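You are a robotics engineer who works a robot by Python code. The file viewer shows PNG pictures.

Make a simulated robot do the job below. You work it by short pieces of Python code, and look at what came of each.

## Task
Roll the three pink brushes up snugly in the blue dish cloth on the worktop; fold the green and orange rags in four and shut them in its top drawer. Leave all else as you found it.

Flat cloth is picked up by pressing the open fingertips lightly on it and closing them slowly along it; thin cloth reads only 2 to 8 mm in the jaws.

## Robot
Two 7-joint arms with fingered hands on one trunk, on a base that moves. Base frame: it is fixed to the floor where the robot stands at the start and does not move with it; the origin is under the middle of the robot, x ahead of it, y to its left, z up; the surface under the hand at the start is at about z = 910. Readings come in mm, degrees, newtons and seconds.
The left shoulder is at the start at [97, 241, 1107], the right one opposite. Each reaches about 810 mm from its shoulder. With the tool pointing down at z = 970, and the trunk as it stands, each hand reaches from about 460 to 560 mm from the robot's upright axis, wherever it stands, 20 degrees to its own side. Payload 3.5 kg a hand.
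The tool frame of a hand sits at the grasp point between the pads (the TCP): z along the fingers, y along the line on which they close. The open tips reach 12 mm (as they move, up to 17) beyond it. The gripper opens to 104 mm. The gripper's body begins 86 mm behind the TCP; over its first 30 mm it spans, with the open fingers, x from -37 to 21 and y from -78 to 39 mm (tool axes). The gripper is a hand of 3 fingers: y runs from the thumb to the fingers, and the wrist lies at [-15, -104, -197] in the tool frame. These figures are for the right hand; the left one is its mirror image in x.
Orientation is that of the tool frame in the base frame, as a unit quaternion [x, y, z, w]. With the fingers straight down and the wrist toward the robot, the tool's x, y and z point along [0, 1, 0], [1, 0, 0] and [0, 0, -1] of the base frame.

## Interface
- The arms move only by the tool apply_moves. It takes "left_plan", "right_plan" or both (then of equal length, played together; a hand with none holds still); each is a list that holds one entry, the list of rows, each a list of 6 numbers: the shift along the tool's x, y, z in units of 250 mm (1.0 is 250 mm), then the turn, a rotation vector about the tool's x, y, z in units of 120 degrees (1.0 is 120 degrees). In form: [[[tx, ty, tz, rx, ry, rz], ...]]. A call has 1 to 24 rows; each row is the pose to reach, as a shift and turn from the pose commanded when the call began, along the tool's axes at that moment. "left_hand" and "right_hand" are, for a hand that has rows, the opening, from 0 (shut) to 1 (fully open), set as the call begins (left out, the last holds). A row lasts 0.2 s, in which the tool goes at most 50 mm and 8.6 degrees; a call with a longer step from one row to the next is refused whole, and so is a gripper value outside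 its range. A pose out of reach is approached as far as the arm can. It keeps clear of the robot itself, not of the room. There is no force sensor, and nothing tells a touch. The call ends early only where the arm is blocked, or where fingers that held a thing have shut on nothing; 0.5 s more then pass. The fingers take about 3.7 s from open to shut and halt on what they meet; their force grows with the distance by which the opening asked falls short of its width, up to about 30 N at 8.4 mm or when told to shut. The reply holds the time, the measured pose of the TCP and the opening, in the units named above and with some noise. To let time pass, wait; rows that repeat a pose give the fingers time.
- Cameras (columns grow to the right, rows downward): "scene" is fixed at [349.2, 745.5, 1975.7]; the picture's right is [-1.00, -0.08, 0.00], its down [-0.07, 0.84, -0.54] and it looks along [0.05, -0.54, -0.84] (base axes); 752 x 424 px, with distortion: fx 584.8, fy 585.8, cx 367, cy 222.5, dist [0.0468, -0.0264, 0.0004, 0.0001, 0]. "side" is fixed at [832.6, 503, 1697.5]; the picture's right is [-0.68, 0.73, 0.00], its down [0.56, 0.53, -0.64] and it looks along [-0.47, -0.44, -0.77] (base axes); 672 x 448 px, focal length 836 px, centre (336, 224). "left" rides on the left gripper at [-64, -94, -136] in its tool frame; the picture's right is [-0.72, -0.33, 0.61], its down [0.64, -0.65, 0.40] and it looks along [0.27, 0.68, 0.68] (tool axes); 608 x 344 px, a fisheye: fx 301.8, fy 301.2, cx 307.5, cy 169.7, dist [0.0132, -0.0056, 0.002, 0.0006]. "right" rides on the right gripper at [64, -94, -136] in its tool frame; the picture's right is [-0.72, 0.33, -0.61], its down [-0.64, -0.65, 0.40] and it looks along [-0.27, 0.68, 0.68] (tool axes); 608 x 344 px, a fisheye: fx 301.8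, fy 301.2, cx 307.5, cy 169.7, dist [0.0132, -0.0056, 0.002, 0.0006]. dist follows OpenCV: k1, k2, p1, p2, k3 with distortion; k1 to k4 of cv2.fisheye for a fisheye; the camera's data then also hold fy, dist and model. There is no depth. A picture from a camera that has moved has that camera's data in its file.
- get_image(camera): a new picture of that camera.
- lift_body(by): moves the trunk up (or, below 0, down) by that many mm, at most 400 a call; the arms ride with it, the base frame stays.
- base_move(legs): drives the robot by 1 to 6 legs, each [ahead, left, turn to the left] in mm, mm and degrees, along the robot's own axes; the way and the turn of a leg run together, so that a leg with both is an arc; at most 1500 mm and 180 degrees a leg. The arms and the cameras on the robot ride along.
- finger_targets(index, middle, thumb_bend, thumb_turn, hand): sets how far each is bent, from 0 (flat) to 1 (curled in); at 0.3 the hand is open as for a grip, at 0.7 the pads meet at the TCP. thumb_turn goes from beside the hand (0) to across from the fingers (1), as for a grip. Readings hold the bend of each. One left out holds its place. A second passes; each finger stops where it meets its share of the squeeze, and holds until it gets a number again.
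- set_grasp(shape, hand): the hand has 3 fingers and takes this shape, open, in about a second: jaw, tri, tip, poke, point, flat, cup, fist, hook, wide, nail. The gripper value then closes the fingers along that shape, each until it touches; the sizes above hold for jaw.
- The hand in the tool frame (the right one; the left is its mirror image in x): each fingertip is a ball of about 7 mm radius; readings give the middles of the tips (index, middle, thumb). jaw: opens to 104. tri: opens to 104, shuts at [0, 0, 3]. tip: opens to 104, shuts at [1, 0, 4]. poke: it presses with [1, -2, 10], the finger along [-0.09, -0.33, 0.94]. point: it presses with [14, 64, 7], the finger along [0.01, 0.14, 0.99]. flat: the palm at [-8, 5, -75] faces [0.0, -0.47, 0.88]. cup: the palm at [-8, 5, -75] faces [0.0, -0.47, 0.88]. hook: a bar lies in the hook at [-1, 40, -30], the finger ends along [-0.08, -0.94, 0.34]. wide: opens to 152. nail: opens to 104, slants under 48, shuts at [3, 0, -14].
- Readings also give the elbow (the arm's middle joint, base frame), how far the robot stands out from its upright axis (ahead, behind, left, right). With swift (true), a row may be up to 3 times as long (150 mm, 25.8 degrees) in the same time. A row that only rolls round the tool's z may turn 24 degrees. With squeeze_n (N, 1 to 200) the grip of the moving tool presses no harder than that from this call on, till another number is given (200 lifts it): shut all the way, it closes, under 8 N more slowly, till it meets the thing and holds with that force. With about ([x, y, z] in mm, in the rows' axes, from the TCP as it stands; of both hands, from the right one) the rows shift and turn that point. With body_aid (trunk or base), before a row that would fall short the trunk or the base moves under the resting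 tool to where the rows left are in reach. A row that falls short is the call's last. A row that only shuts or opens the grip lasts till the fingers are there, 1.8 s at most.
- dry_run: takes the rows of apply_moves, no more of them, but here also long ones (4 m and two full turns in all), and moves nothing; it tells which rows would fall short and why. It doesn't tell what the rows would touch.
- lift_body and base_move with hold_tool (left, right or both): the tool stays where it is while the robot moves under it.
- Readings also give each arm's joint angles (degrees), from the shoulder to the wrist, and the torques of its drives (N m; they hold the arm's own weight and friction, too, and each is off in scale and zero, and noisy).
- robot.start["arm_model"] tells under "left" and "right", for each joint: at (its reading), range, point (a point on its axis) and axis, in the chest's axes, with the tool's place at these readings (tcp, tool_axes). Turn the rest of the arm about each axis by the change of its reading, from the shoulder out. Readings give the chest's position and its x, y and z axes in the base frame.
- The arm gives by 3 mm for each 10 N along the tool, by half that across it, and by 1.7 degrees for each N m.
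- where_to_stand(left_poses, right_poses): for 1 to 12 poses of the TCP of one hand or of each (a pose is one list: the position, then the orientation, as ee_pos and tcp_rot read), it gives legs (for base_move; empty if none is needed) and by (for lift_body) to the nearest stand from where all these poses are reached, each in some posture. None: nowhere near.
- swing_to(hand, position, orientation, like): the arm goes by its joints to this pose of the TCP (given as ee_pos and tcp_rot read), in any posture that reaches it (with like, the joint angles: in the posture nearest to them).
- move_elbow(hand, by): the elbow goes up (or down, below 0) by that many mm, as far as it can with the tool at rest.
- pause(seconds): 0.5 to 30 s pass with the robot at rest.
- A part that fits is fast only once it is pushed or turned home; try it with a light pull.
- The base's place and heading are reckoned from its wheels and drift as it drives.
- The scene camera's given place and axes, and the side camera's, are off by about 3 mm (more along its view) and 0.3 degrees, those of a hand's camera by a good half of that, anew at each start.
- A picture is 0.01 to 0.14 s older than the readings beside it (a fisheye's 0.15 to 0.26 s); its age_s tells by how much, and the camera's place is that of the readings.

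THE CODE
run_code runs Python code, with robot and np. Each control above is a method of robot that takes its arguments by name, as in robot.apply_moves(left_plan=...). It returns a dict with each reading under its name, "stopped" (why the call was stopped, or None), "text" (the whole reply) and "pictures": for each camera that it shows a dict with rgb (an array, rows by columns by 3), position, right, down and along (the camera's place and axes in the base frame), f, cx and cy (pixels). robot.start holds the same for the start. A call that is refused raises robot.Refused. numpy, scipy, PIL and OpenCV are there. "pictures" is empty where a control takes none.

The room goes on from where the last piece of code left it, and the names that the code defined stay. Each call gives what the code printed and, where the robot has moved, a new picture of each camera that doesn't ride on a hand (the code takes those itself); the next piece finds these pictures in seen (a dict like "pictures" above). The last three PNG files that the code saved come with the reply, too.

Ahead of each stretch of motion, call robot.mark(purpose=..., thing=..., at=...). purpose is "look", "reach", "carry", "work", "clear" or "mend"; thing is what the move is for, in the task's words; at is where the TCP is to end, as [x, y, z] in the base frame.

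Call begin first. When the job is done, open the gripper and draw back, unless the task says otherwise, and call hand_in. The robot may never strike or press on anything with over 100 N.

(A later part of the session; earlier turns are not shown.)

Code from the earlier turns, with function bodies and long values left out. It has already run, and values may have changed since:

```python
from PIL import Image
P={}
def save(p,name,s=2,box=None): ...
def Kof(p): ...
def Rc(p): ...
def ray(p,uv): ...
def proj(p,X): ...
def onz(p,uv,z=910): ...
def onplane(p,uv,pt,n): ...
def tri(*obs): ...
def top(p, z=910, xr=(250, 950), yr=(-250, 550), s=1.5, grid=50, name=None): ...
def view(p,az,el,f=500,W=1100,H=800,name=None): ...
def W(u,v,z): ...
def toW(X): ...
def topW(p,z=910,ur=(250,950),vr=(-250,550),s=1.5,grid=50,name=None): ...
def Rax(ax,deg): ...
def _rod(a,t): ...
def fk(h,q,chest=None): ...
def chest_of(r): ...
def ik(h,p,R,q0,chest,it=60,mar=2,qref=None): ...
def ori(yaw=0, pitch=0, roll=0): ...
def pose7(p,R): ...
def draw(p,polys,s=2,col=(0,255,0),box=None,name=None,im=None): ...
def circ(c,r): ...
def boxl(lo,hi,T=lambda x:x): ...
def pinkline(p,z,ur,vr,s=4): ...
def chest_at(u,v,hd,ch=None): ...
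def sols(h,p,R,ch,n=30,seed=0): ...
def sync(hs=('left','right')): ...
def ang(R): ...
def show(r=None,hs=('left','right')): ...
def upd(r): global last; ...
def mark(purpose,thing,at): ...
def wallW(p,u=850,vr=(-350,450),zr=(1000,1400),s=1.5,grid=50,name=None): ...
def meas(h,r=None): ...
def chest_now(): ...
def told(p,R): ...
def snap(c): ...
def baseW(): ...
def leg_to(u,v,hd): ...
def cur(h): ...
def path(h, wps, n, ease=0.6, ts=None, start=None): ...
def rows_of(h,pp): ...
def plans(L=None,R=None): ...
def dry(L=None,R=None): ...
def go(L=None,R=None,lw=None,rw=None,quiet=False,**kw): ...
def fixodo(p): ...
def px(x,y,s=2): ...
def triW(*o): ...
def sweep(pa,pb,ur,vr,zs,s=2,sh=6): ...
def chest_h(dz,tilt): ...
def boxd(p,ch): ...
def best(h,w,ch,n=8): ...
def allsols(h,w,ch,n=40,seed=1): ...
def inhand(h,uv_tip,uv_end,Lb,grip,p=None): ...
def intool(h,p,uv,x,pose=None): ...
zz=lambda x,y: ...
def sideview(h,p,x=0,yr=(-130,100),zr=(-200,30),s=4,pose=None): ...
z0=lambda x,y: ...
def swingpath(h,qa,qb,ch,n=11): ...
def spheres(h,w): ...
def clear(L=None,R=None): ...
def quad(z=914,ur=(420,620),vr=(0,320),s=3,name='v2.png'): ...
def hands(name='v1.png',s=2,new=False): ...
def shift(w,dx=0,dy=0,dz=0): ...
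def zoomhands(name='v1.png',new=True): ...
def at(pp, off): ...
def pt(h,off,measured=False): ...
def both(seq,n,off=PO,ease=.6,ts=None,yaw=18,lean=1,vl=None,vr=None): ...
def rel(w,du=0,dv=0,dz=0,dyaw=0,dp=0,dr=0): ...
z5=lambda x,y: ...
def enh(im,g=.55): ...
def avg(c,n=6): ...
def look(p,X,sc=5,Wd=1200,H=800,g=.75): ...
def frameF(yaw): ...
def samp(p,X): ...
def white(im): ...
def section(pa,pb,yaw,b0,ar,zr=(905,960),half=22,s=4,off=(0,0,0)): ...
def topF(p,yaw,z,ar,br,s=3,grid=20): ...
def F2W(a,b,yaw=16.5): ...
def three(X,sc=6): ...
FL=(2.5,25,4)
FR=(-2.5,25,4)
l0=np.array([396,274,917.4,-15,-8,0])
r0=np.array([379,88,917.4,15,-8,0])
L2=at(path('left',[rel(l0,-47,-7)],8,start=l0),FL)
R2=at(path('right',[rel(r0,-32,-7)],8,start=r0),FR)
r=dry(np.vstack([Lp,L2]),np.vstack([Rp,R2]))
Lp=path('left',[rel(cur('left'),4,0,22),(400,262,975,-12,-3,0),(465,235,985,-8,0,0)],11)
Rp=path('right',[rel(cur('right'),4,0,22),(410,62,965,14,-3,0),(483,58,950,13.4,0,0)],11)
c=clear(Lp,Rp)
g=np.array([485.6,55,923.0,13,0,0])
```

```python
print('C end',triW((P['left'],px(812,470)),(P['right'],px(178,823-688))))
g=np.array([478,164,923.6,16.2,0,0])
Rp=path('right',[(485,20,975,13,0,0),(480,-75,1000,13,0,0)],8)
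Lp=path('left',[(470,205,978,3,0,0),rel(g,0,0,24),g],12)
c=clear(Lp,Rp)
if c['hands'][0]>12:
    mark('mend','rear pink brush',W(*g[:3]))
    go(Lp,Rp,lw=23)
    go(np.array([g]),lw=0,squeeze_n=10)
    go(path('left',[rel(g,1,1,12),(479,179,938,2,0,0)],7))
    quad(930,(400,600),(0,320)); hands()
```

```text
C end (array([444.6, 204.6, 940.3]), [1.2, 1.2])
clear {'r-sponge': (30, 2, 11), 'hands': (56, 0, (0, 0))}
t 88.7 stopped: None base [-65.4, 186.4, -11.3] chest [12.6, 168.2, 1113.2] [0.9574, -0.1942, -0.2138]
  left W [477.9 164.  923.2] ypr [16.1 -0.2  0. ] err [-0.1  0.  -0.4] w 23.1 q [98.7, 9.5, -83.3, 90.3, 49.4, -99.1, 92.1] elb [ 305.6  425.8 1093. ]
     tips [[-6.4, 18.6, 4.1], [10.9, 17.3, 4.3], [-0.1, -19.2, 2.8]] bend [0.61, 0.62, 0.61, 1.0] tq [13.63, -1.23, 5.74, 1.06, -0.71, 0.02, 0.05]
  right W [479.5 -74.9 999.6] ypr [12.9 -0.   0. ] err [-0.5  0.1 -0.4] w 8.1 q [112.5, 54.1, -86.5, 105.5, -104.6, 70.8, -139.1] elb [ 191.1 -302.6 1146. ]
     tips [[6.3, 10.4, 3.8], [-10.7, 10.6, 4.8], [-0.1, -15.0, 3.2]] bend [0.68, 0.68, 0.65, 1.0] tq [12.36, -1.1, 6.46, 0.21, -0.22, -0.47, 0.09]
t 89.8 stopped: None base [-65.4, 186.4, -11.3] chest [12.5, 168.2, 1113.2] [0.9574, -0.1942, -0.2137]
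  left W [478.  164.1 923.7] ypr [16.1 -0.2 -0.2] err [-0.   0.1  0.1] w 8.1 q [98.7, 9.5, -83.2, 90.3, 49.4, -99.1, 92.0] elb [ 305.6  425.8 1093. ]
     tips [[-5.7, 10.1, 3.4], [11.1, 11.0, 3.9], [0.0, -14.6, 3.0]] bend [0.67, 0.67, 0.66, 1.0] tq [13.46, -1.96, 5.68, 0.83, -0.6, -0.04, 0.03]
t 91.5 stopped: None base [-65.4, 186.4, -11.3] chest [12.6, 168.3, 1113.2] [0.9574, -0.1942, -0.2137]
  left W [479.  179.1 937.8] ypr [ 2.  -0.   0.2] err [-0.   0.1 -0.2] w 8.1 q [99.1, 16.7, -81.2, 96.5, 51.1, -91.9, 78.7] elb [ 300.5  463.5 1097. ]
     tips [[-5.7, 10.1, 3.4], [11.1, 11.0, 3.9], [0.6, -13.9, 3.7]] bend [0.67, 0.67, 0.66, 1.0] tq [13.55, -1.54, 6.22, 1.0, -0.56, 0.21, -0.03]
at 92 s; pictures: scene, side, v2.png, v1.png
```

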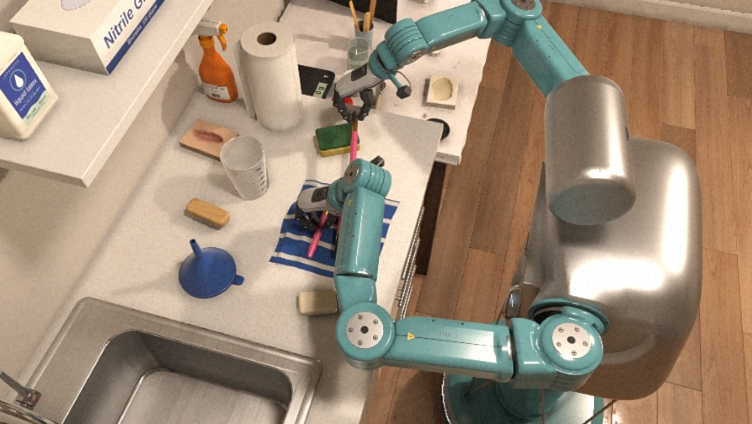

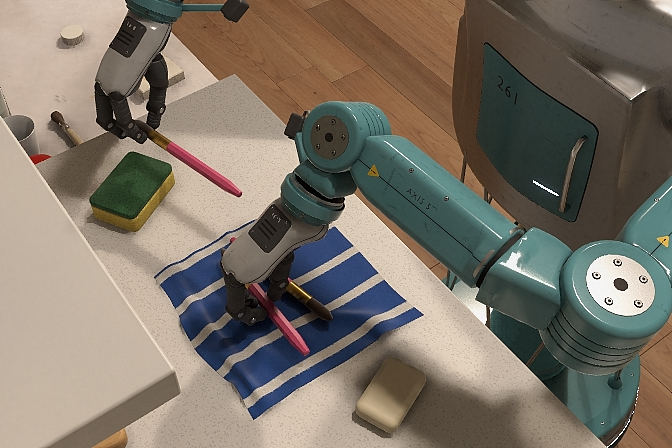

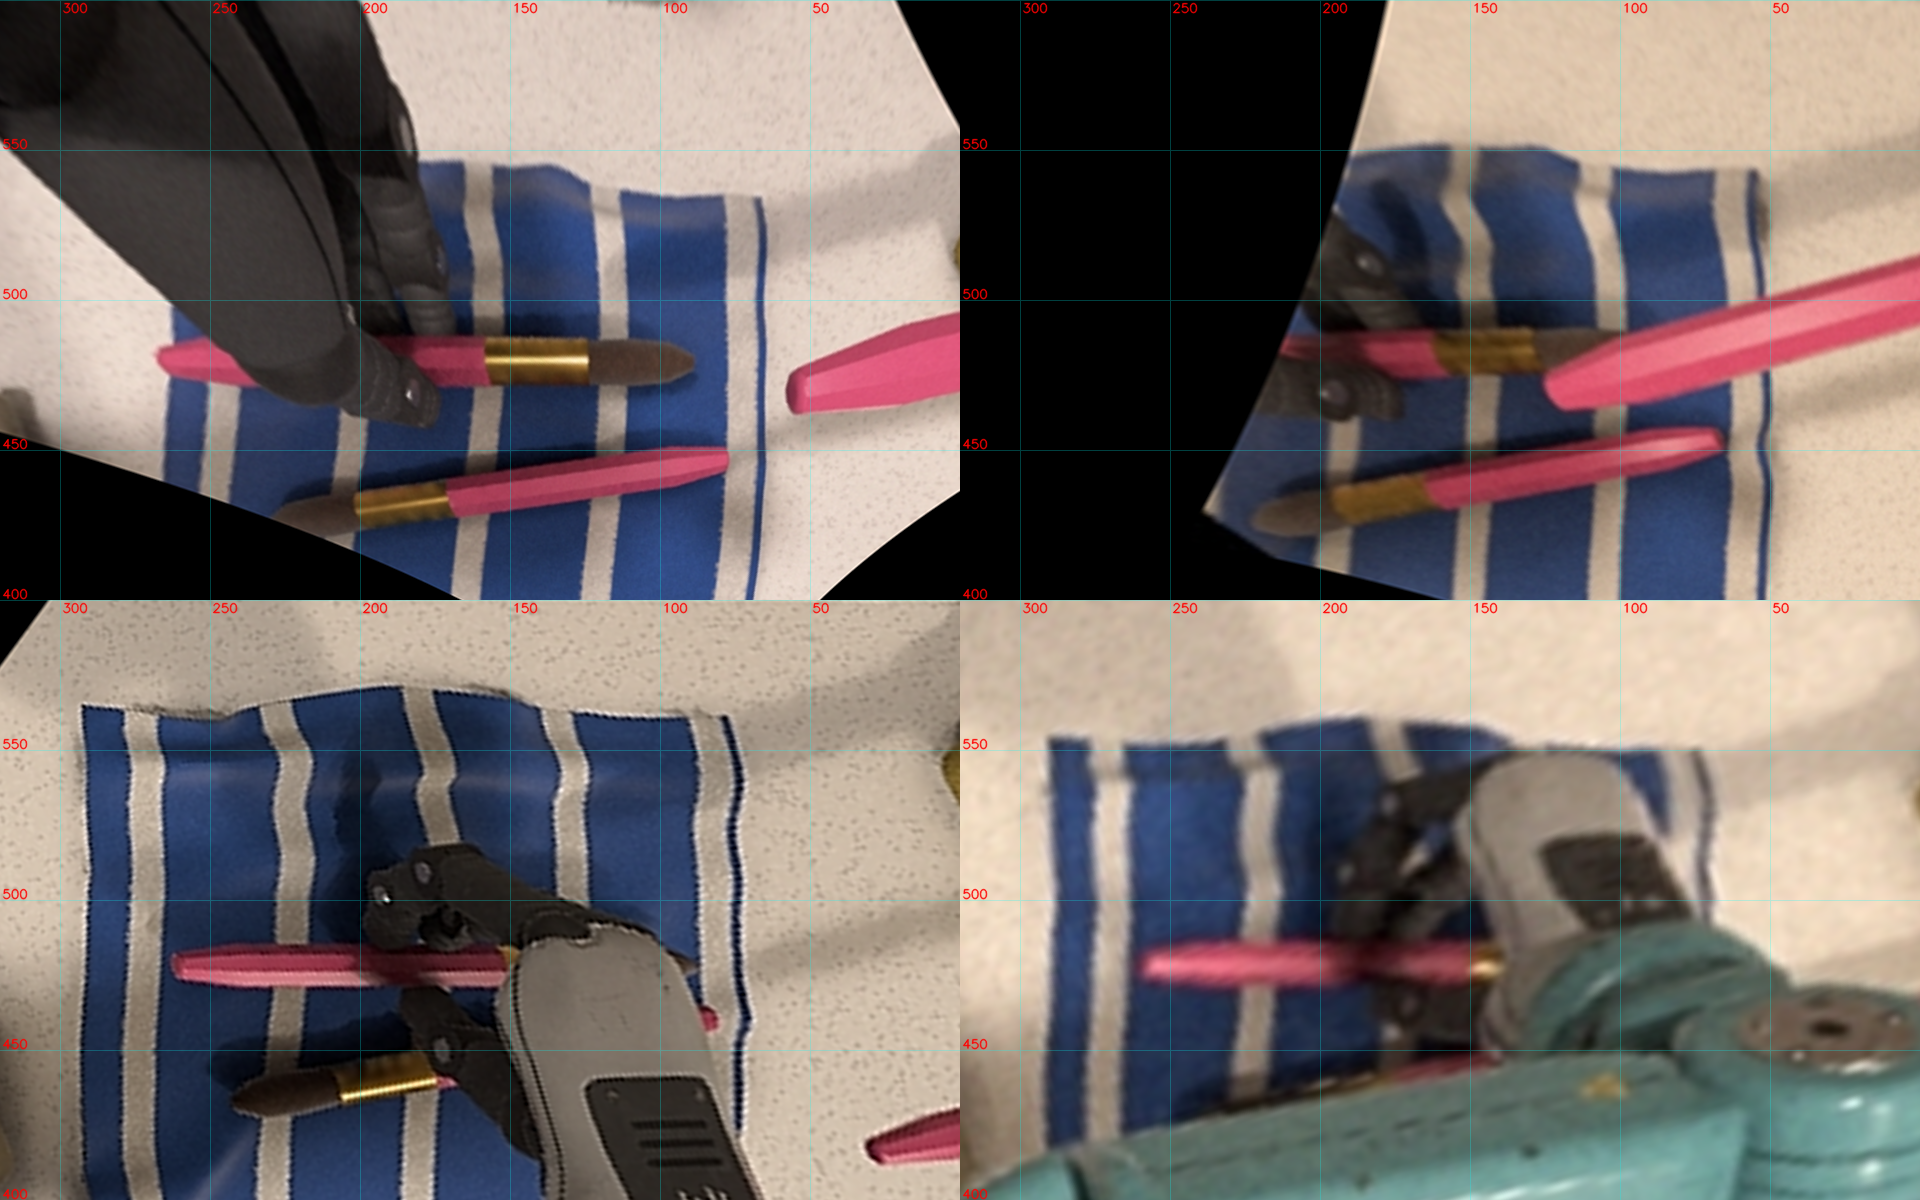

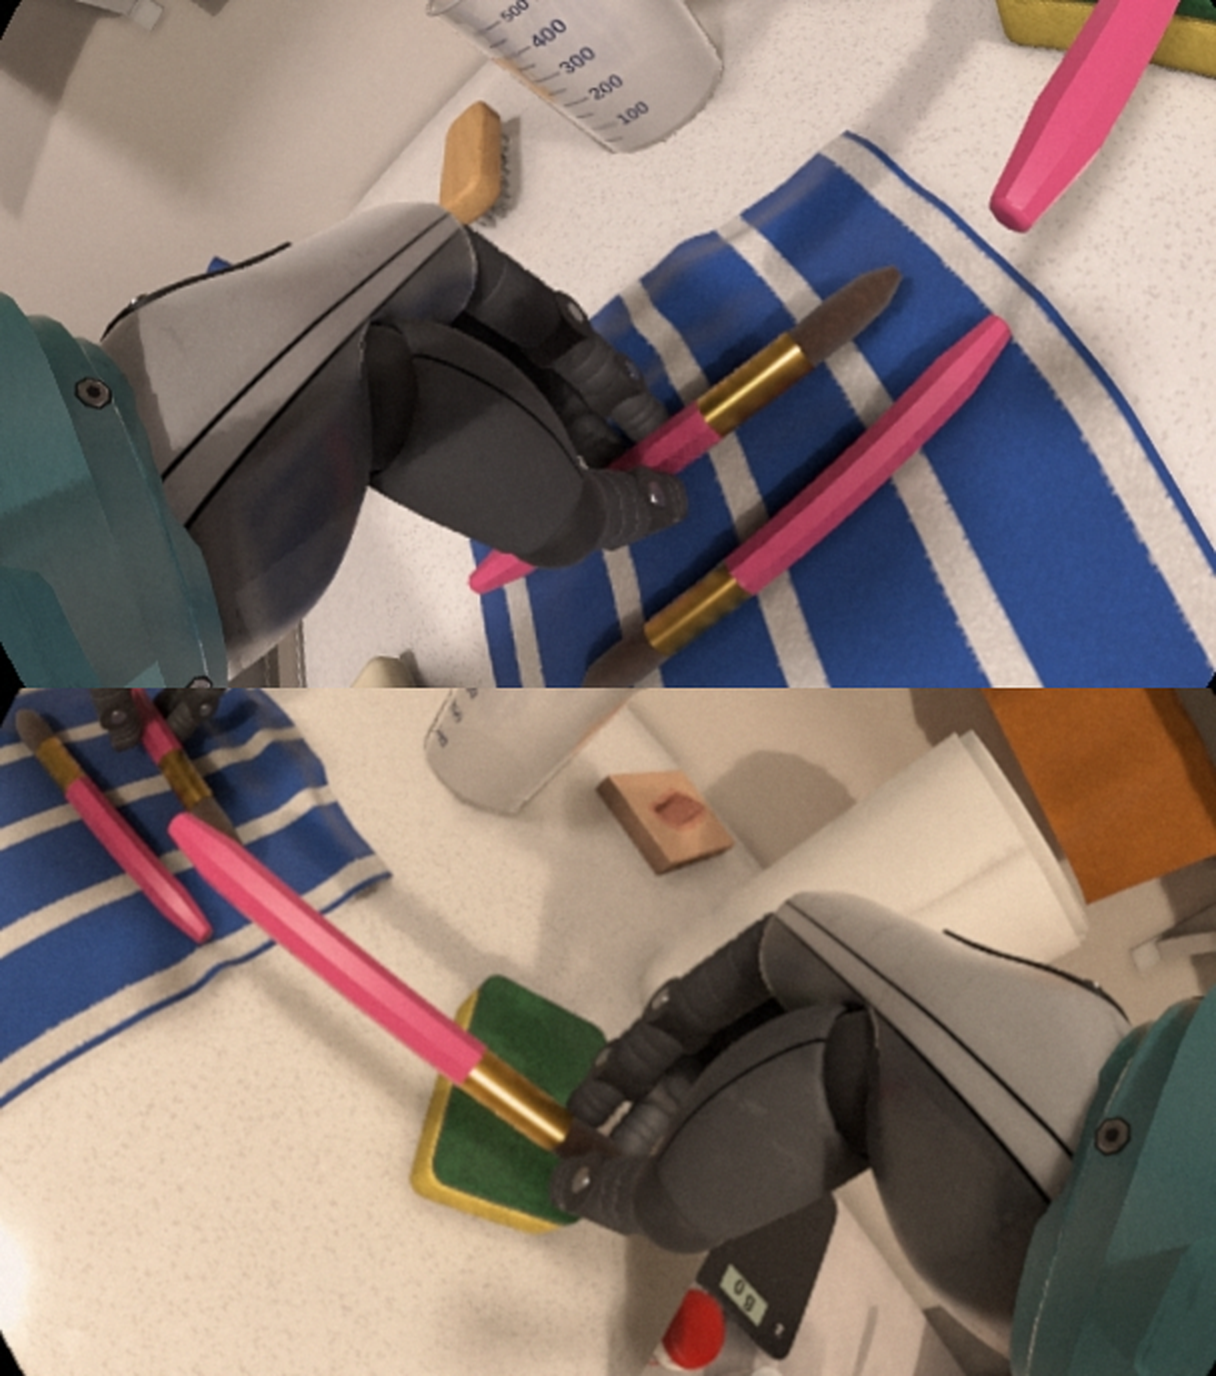

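```python
pl=np.array([478.6,177.5,924.2,1.8,0,0])
mark('mend','rear pink brush',W(*pl[:3]))
go(path('left',[pl],3),quiet=True)
go(np.array([pl]),lw=21,quiet=True)
g=np.array([440.6,192,923.6,8.4,0,0])
mark('mend','front pink brush',W(*g[:3]))
go(path('left',[rel(pl,-1,0,20),(455,186,950,5,0,0),rel(g,0,0,17)],6))
quad(918,(380,580),(0,320))
```

```text
t 95.2 stopped: None base [-65.4, 186.4, -11.3] chest [13.1, 168.1, 1111.7] [0.9571, -0.1941, -0.2153]
  left W [440.7 192.2 940.5] ypr [8.4 0.2 0.3] err [ 0.1  0.2 -0.1] w 20.4 q [99.6, 18.3, -81.2, 106.1, 51.9, -100.8, 89.9] elb [ 299.8  472.5 1097. ]
     tips [[-6.5, 17.1, 4.5], [11.2, 17.5, 3.1], [-0.3, -17.4, 3.3]] bend [0.62, 0.62, 0.62, 1.0] tq [12.82, -1.19, 5.78, 0.37, -0.64, 0.07, -0.03]
at 95 s; pictures: scene, side, v2.png
```

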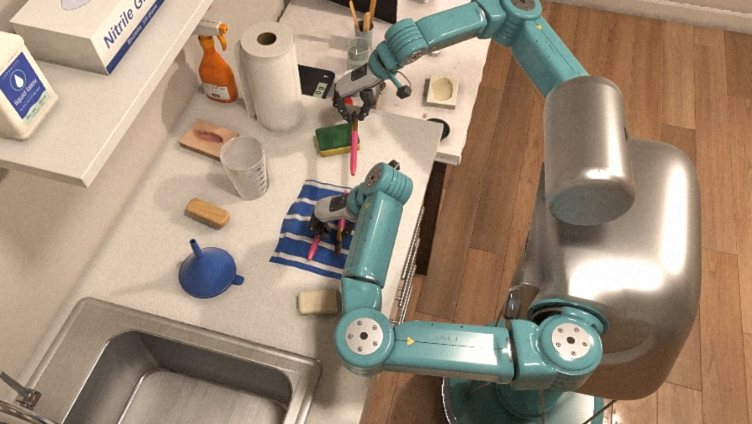

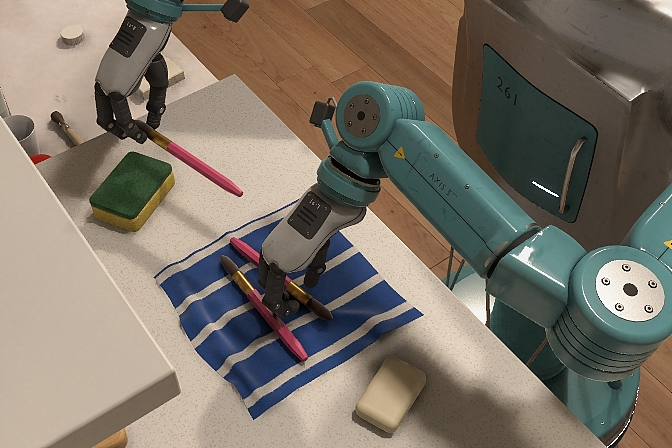

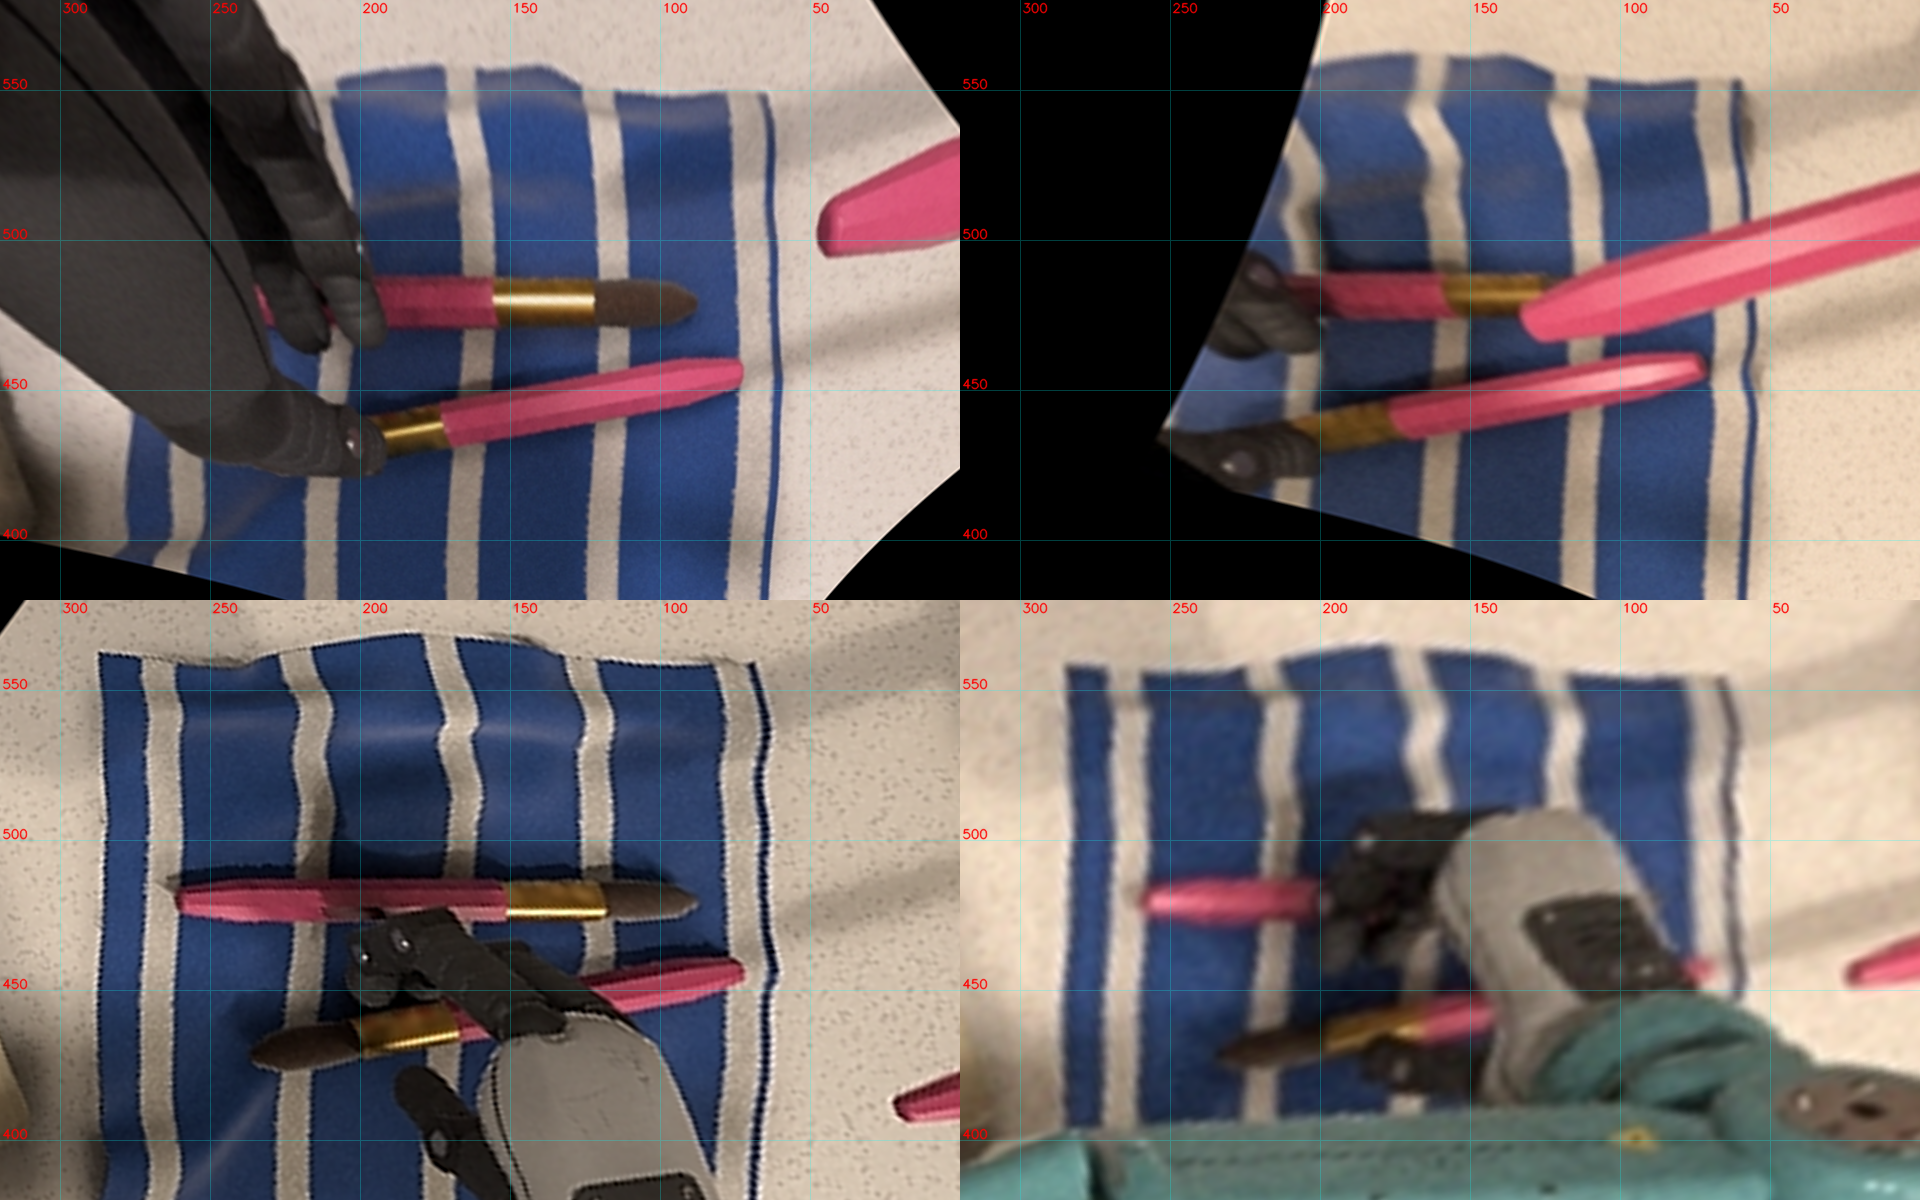

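```python
show()
quad(918,(330,600),(40,320))
hands('v1.png')
```

```text
t 95.2 stopped: None base [-65.4, 186.4, -11.3] chest [13.1, 168.1, 1111.7] [0.9571, -0.1941, -0.2153]
  left W [440.7 192.2 940.5] ypr [8.4 0.2 0.3] err [ 0.1  0.2 -0.1] w 20.4 q [99.6, 18.3, -81.2, 106.1, 51.9, -100.8, 89.9] elb [ 299.8  472.5 1097. ]
     tips [[-6.5, 17.1, 4.5], [11.2, 17.5, 3.1], [-0.3, -17.4, 3.3]] bend [0.62, 0.62, 0.62, 1.0] tq [12.82, -1.19, 5.78, 0.37, -0.64, 0.07, -0.03]
  right W [479.5 -74.9 999.7] ypr [12.9 -0.   0. ] err [-0.5  0.1 -0.3] w 8.4 q [112.7, 54.1, -86.4, 105.6, -104.4, 71.1, -139.2] elb [ 192.2 -303.3 1145. ]
     tips [[6.3, 10.4, 3.8], [-10.7, 10.6, 4.8], [-0.4, -14.2, 2.6]] bend [0.68, 0.68, 0.65, 1.0] tq [12.35, -1.09, 6.47, 0.25, -0.22, -0.49, 0.09]
at 95 s; pictures: v2.png, v1.png
```

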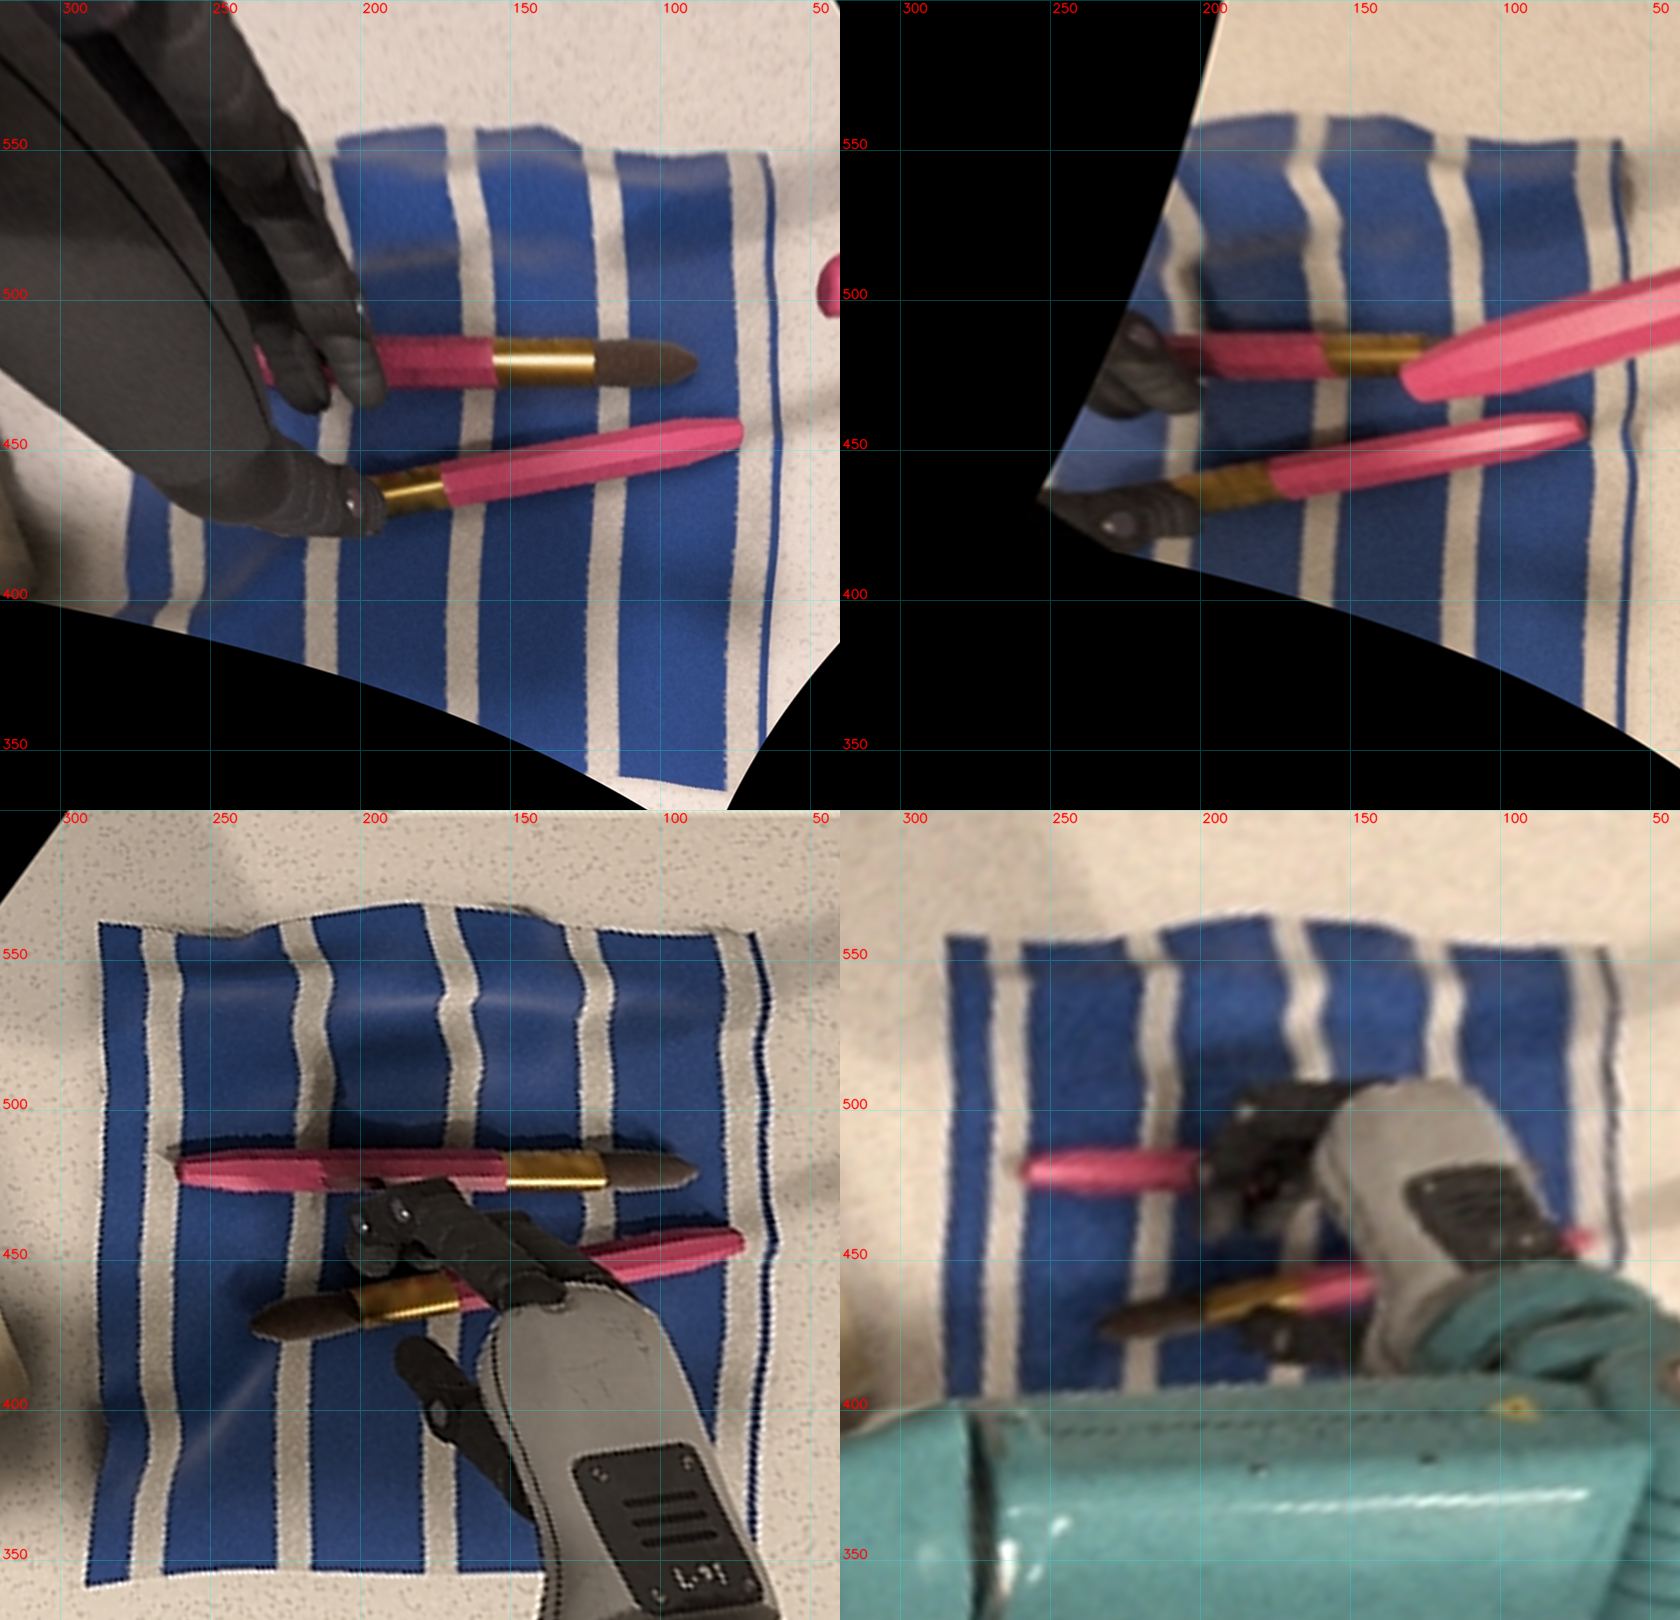

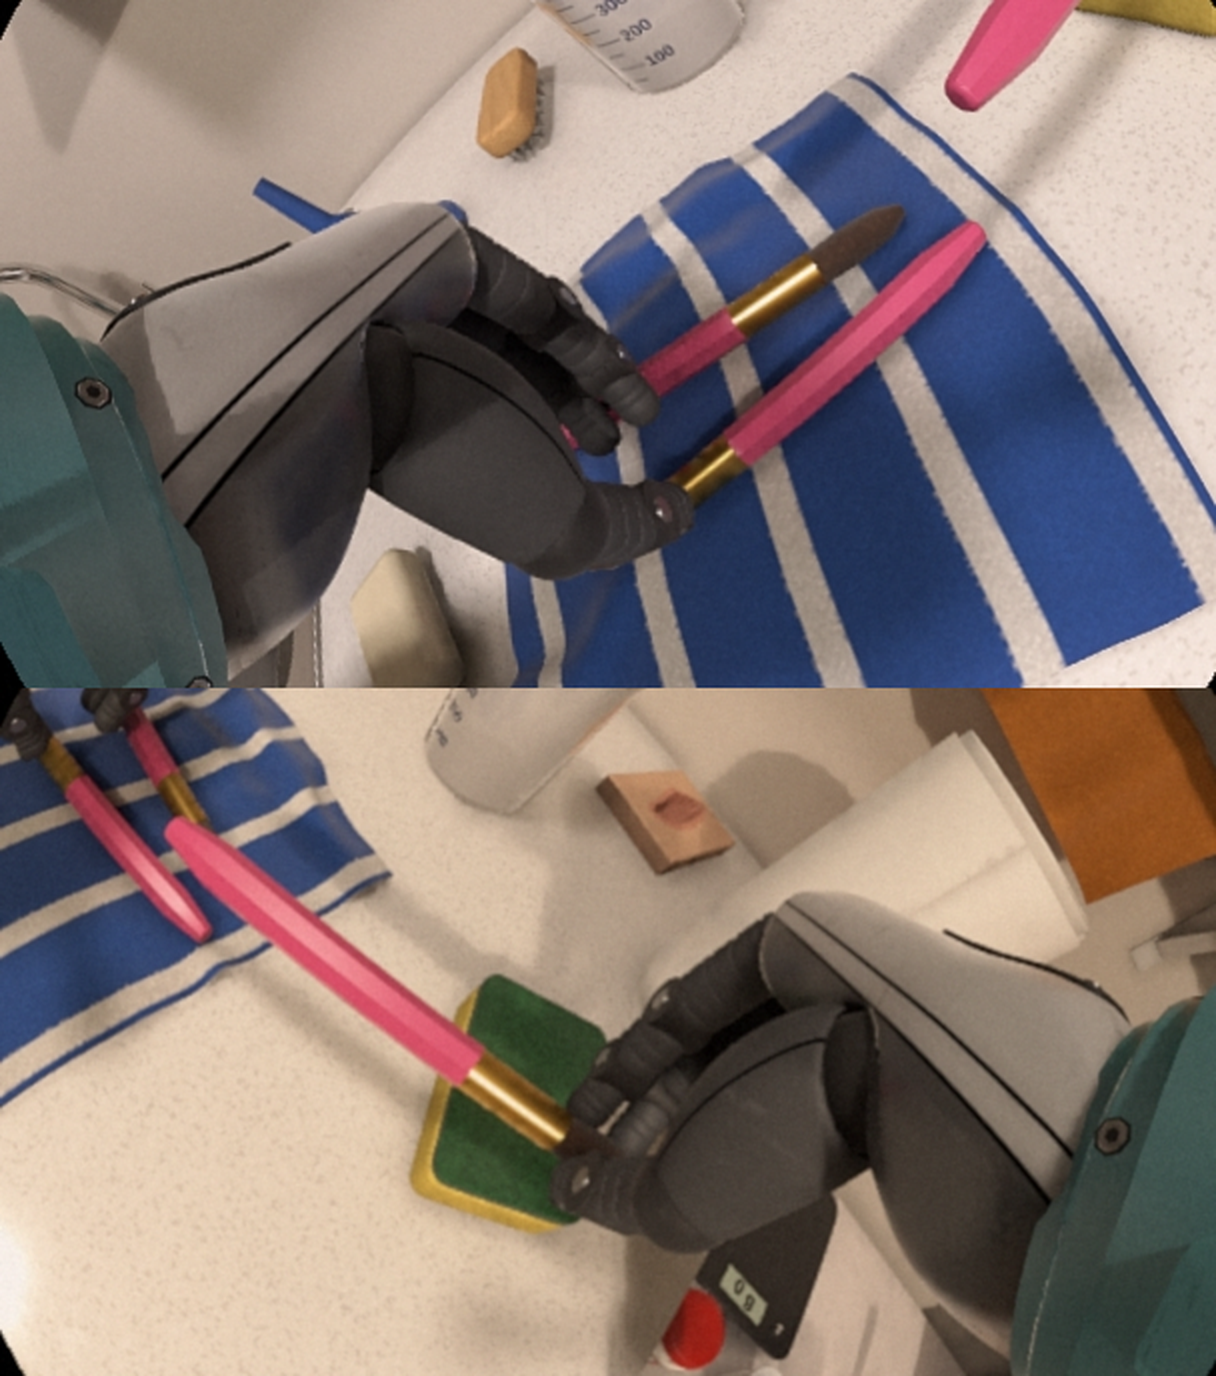

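```python
g=np.array([436.6,192,923.6,9.6,0,0])
mark('reach','pink brush',W(*g[:3]))
go(L=path('left',[rel(g,dz=8),g],4),quiet=True)
go(L=np.array([g]),lw=0,squeeze_n=10)
hands('v1.png',new=True)
```

```text
t 97.6 stopped: None base [-65.4, 186.4, -11.3] chest [13.1, 168.1, 1111.7] [0.9571, -0.1941, -0.2153]
  left W [436.7 191.9 923.7] ypr [ 9.7 -0.2  0.2] err [ 0.1 -0.1  0.1] w 10.2 q [97.8, 18.2, -82.2, 106.6, 50.4, -100.9, 92.0] elb [ 299.   471.4 1087. ]
     tips [[-6.3, 10.9, 3.8], [10.7, 12.0, 3.8], [-0.3, -13.0, 3.2]] bend [0.66, 0.66, 0.65, 1.0] tq [12.73, -1.26, 5.77, 0.7, -0.62, -0.01, 0.02]
at 98 s; pictures: scene, side, v1.png
```

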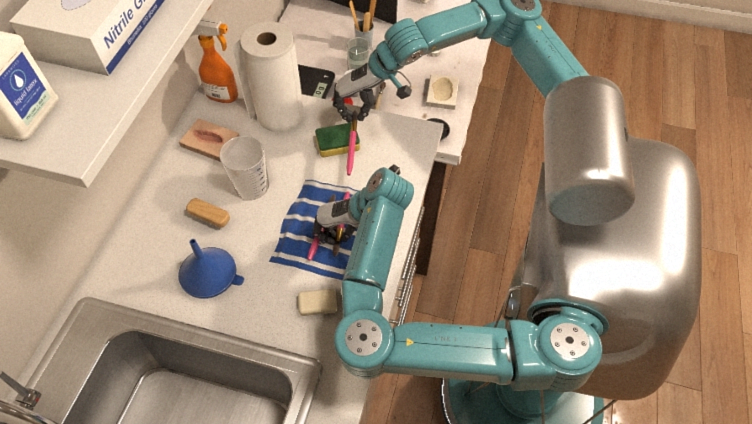

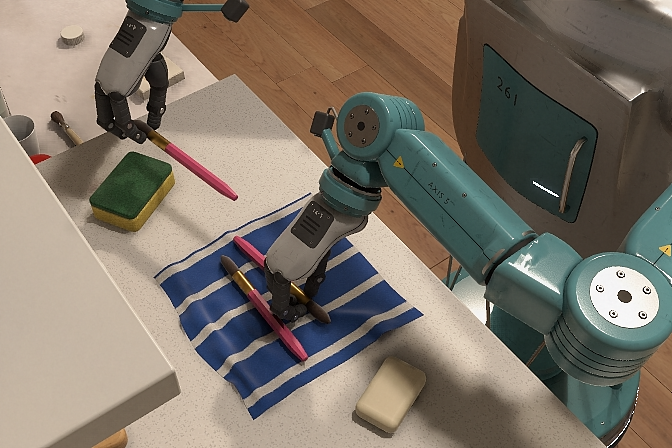

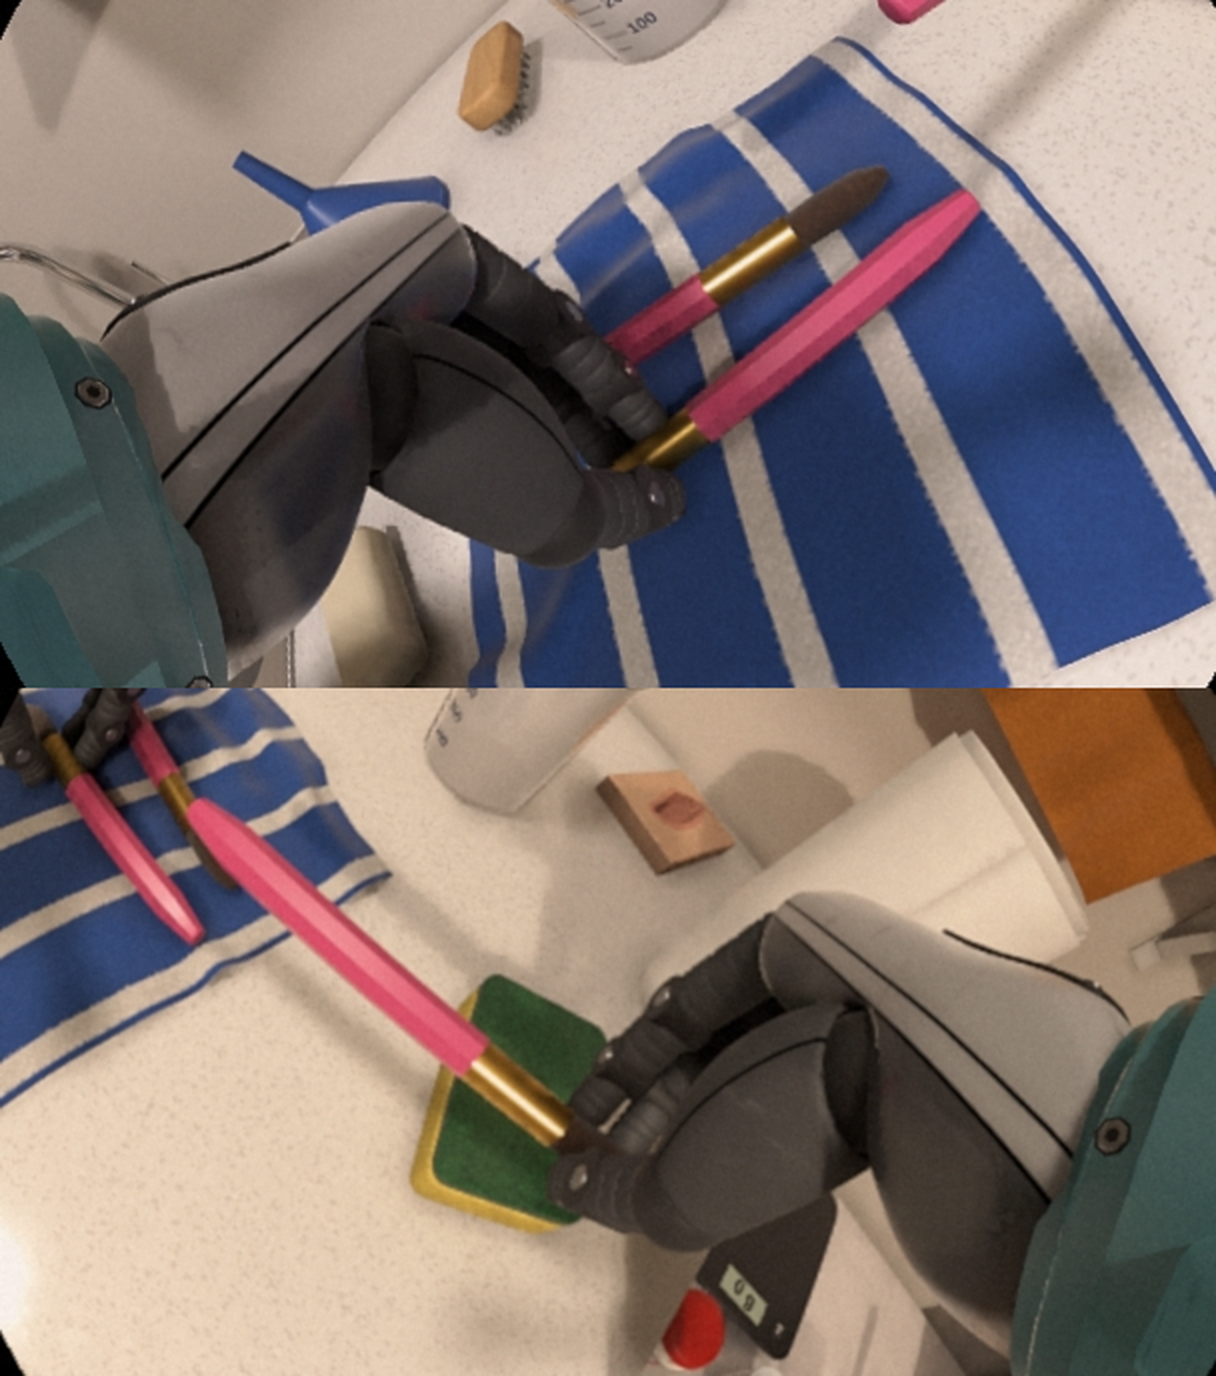

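```python
P['side']=seen['side'];P['scene']=seen['scene']
print(triW((P['right'],px(195,808-688)),(P['side'],(236,197)),(P['scene'],(349.5,175))))
print(triW((P['right'],px(468,1062-688)),(P['side'],(169,147))))
tB=np.array([465.0,212,941,0,15,0])
mark('carry','pink brush',W(465,212,935))
go(L=path('left',[rel(g,dz=12,du=1),tB],7))
quad(932,(400,560),(40,320))
hands('v1.png')
```

```text
(array([445.7,  78.1, 990.3]), [2.5, 0.5, 2.3])
(array([469.2, -33.2, 993.4]), [0.2, 0.2])
t 99.4 stopped: None base [-65.4, 186.4, -11.3] chest [12.8, 168.3, 1112.8] [0.9573, -0.1942, -0.2142]
  left W [464.6 212.3 941. ] ypr [ 0.2 14.9  0.2] err [-0.4  0.3  0. ] w 10.5 q [98.9, 26.1, -87.0, 115.8, 35.8, -92.1, 88.0] elb [ 287.2  511.9 1093. ]
     tips [[-5.0, 10.5, 4.1], [10.7, 12.0, 3.8], [-0.3, -13.0, 3.2]] bend [0.67, 0.66, 0.65, 1.0] tq [12.34, -1.36, 5.94, 0.71, -0.87, 0.08, 0.04]
at 99 s; pictures: scene, side, v2.png, v1.png
```

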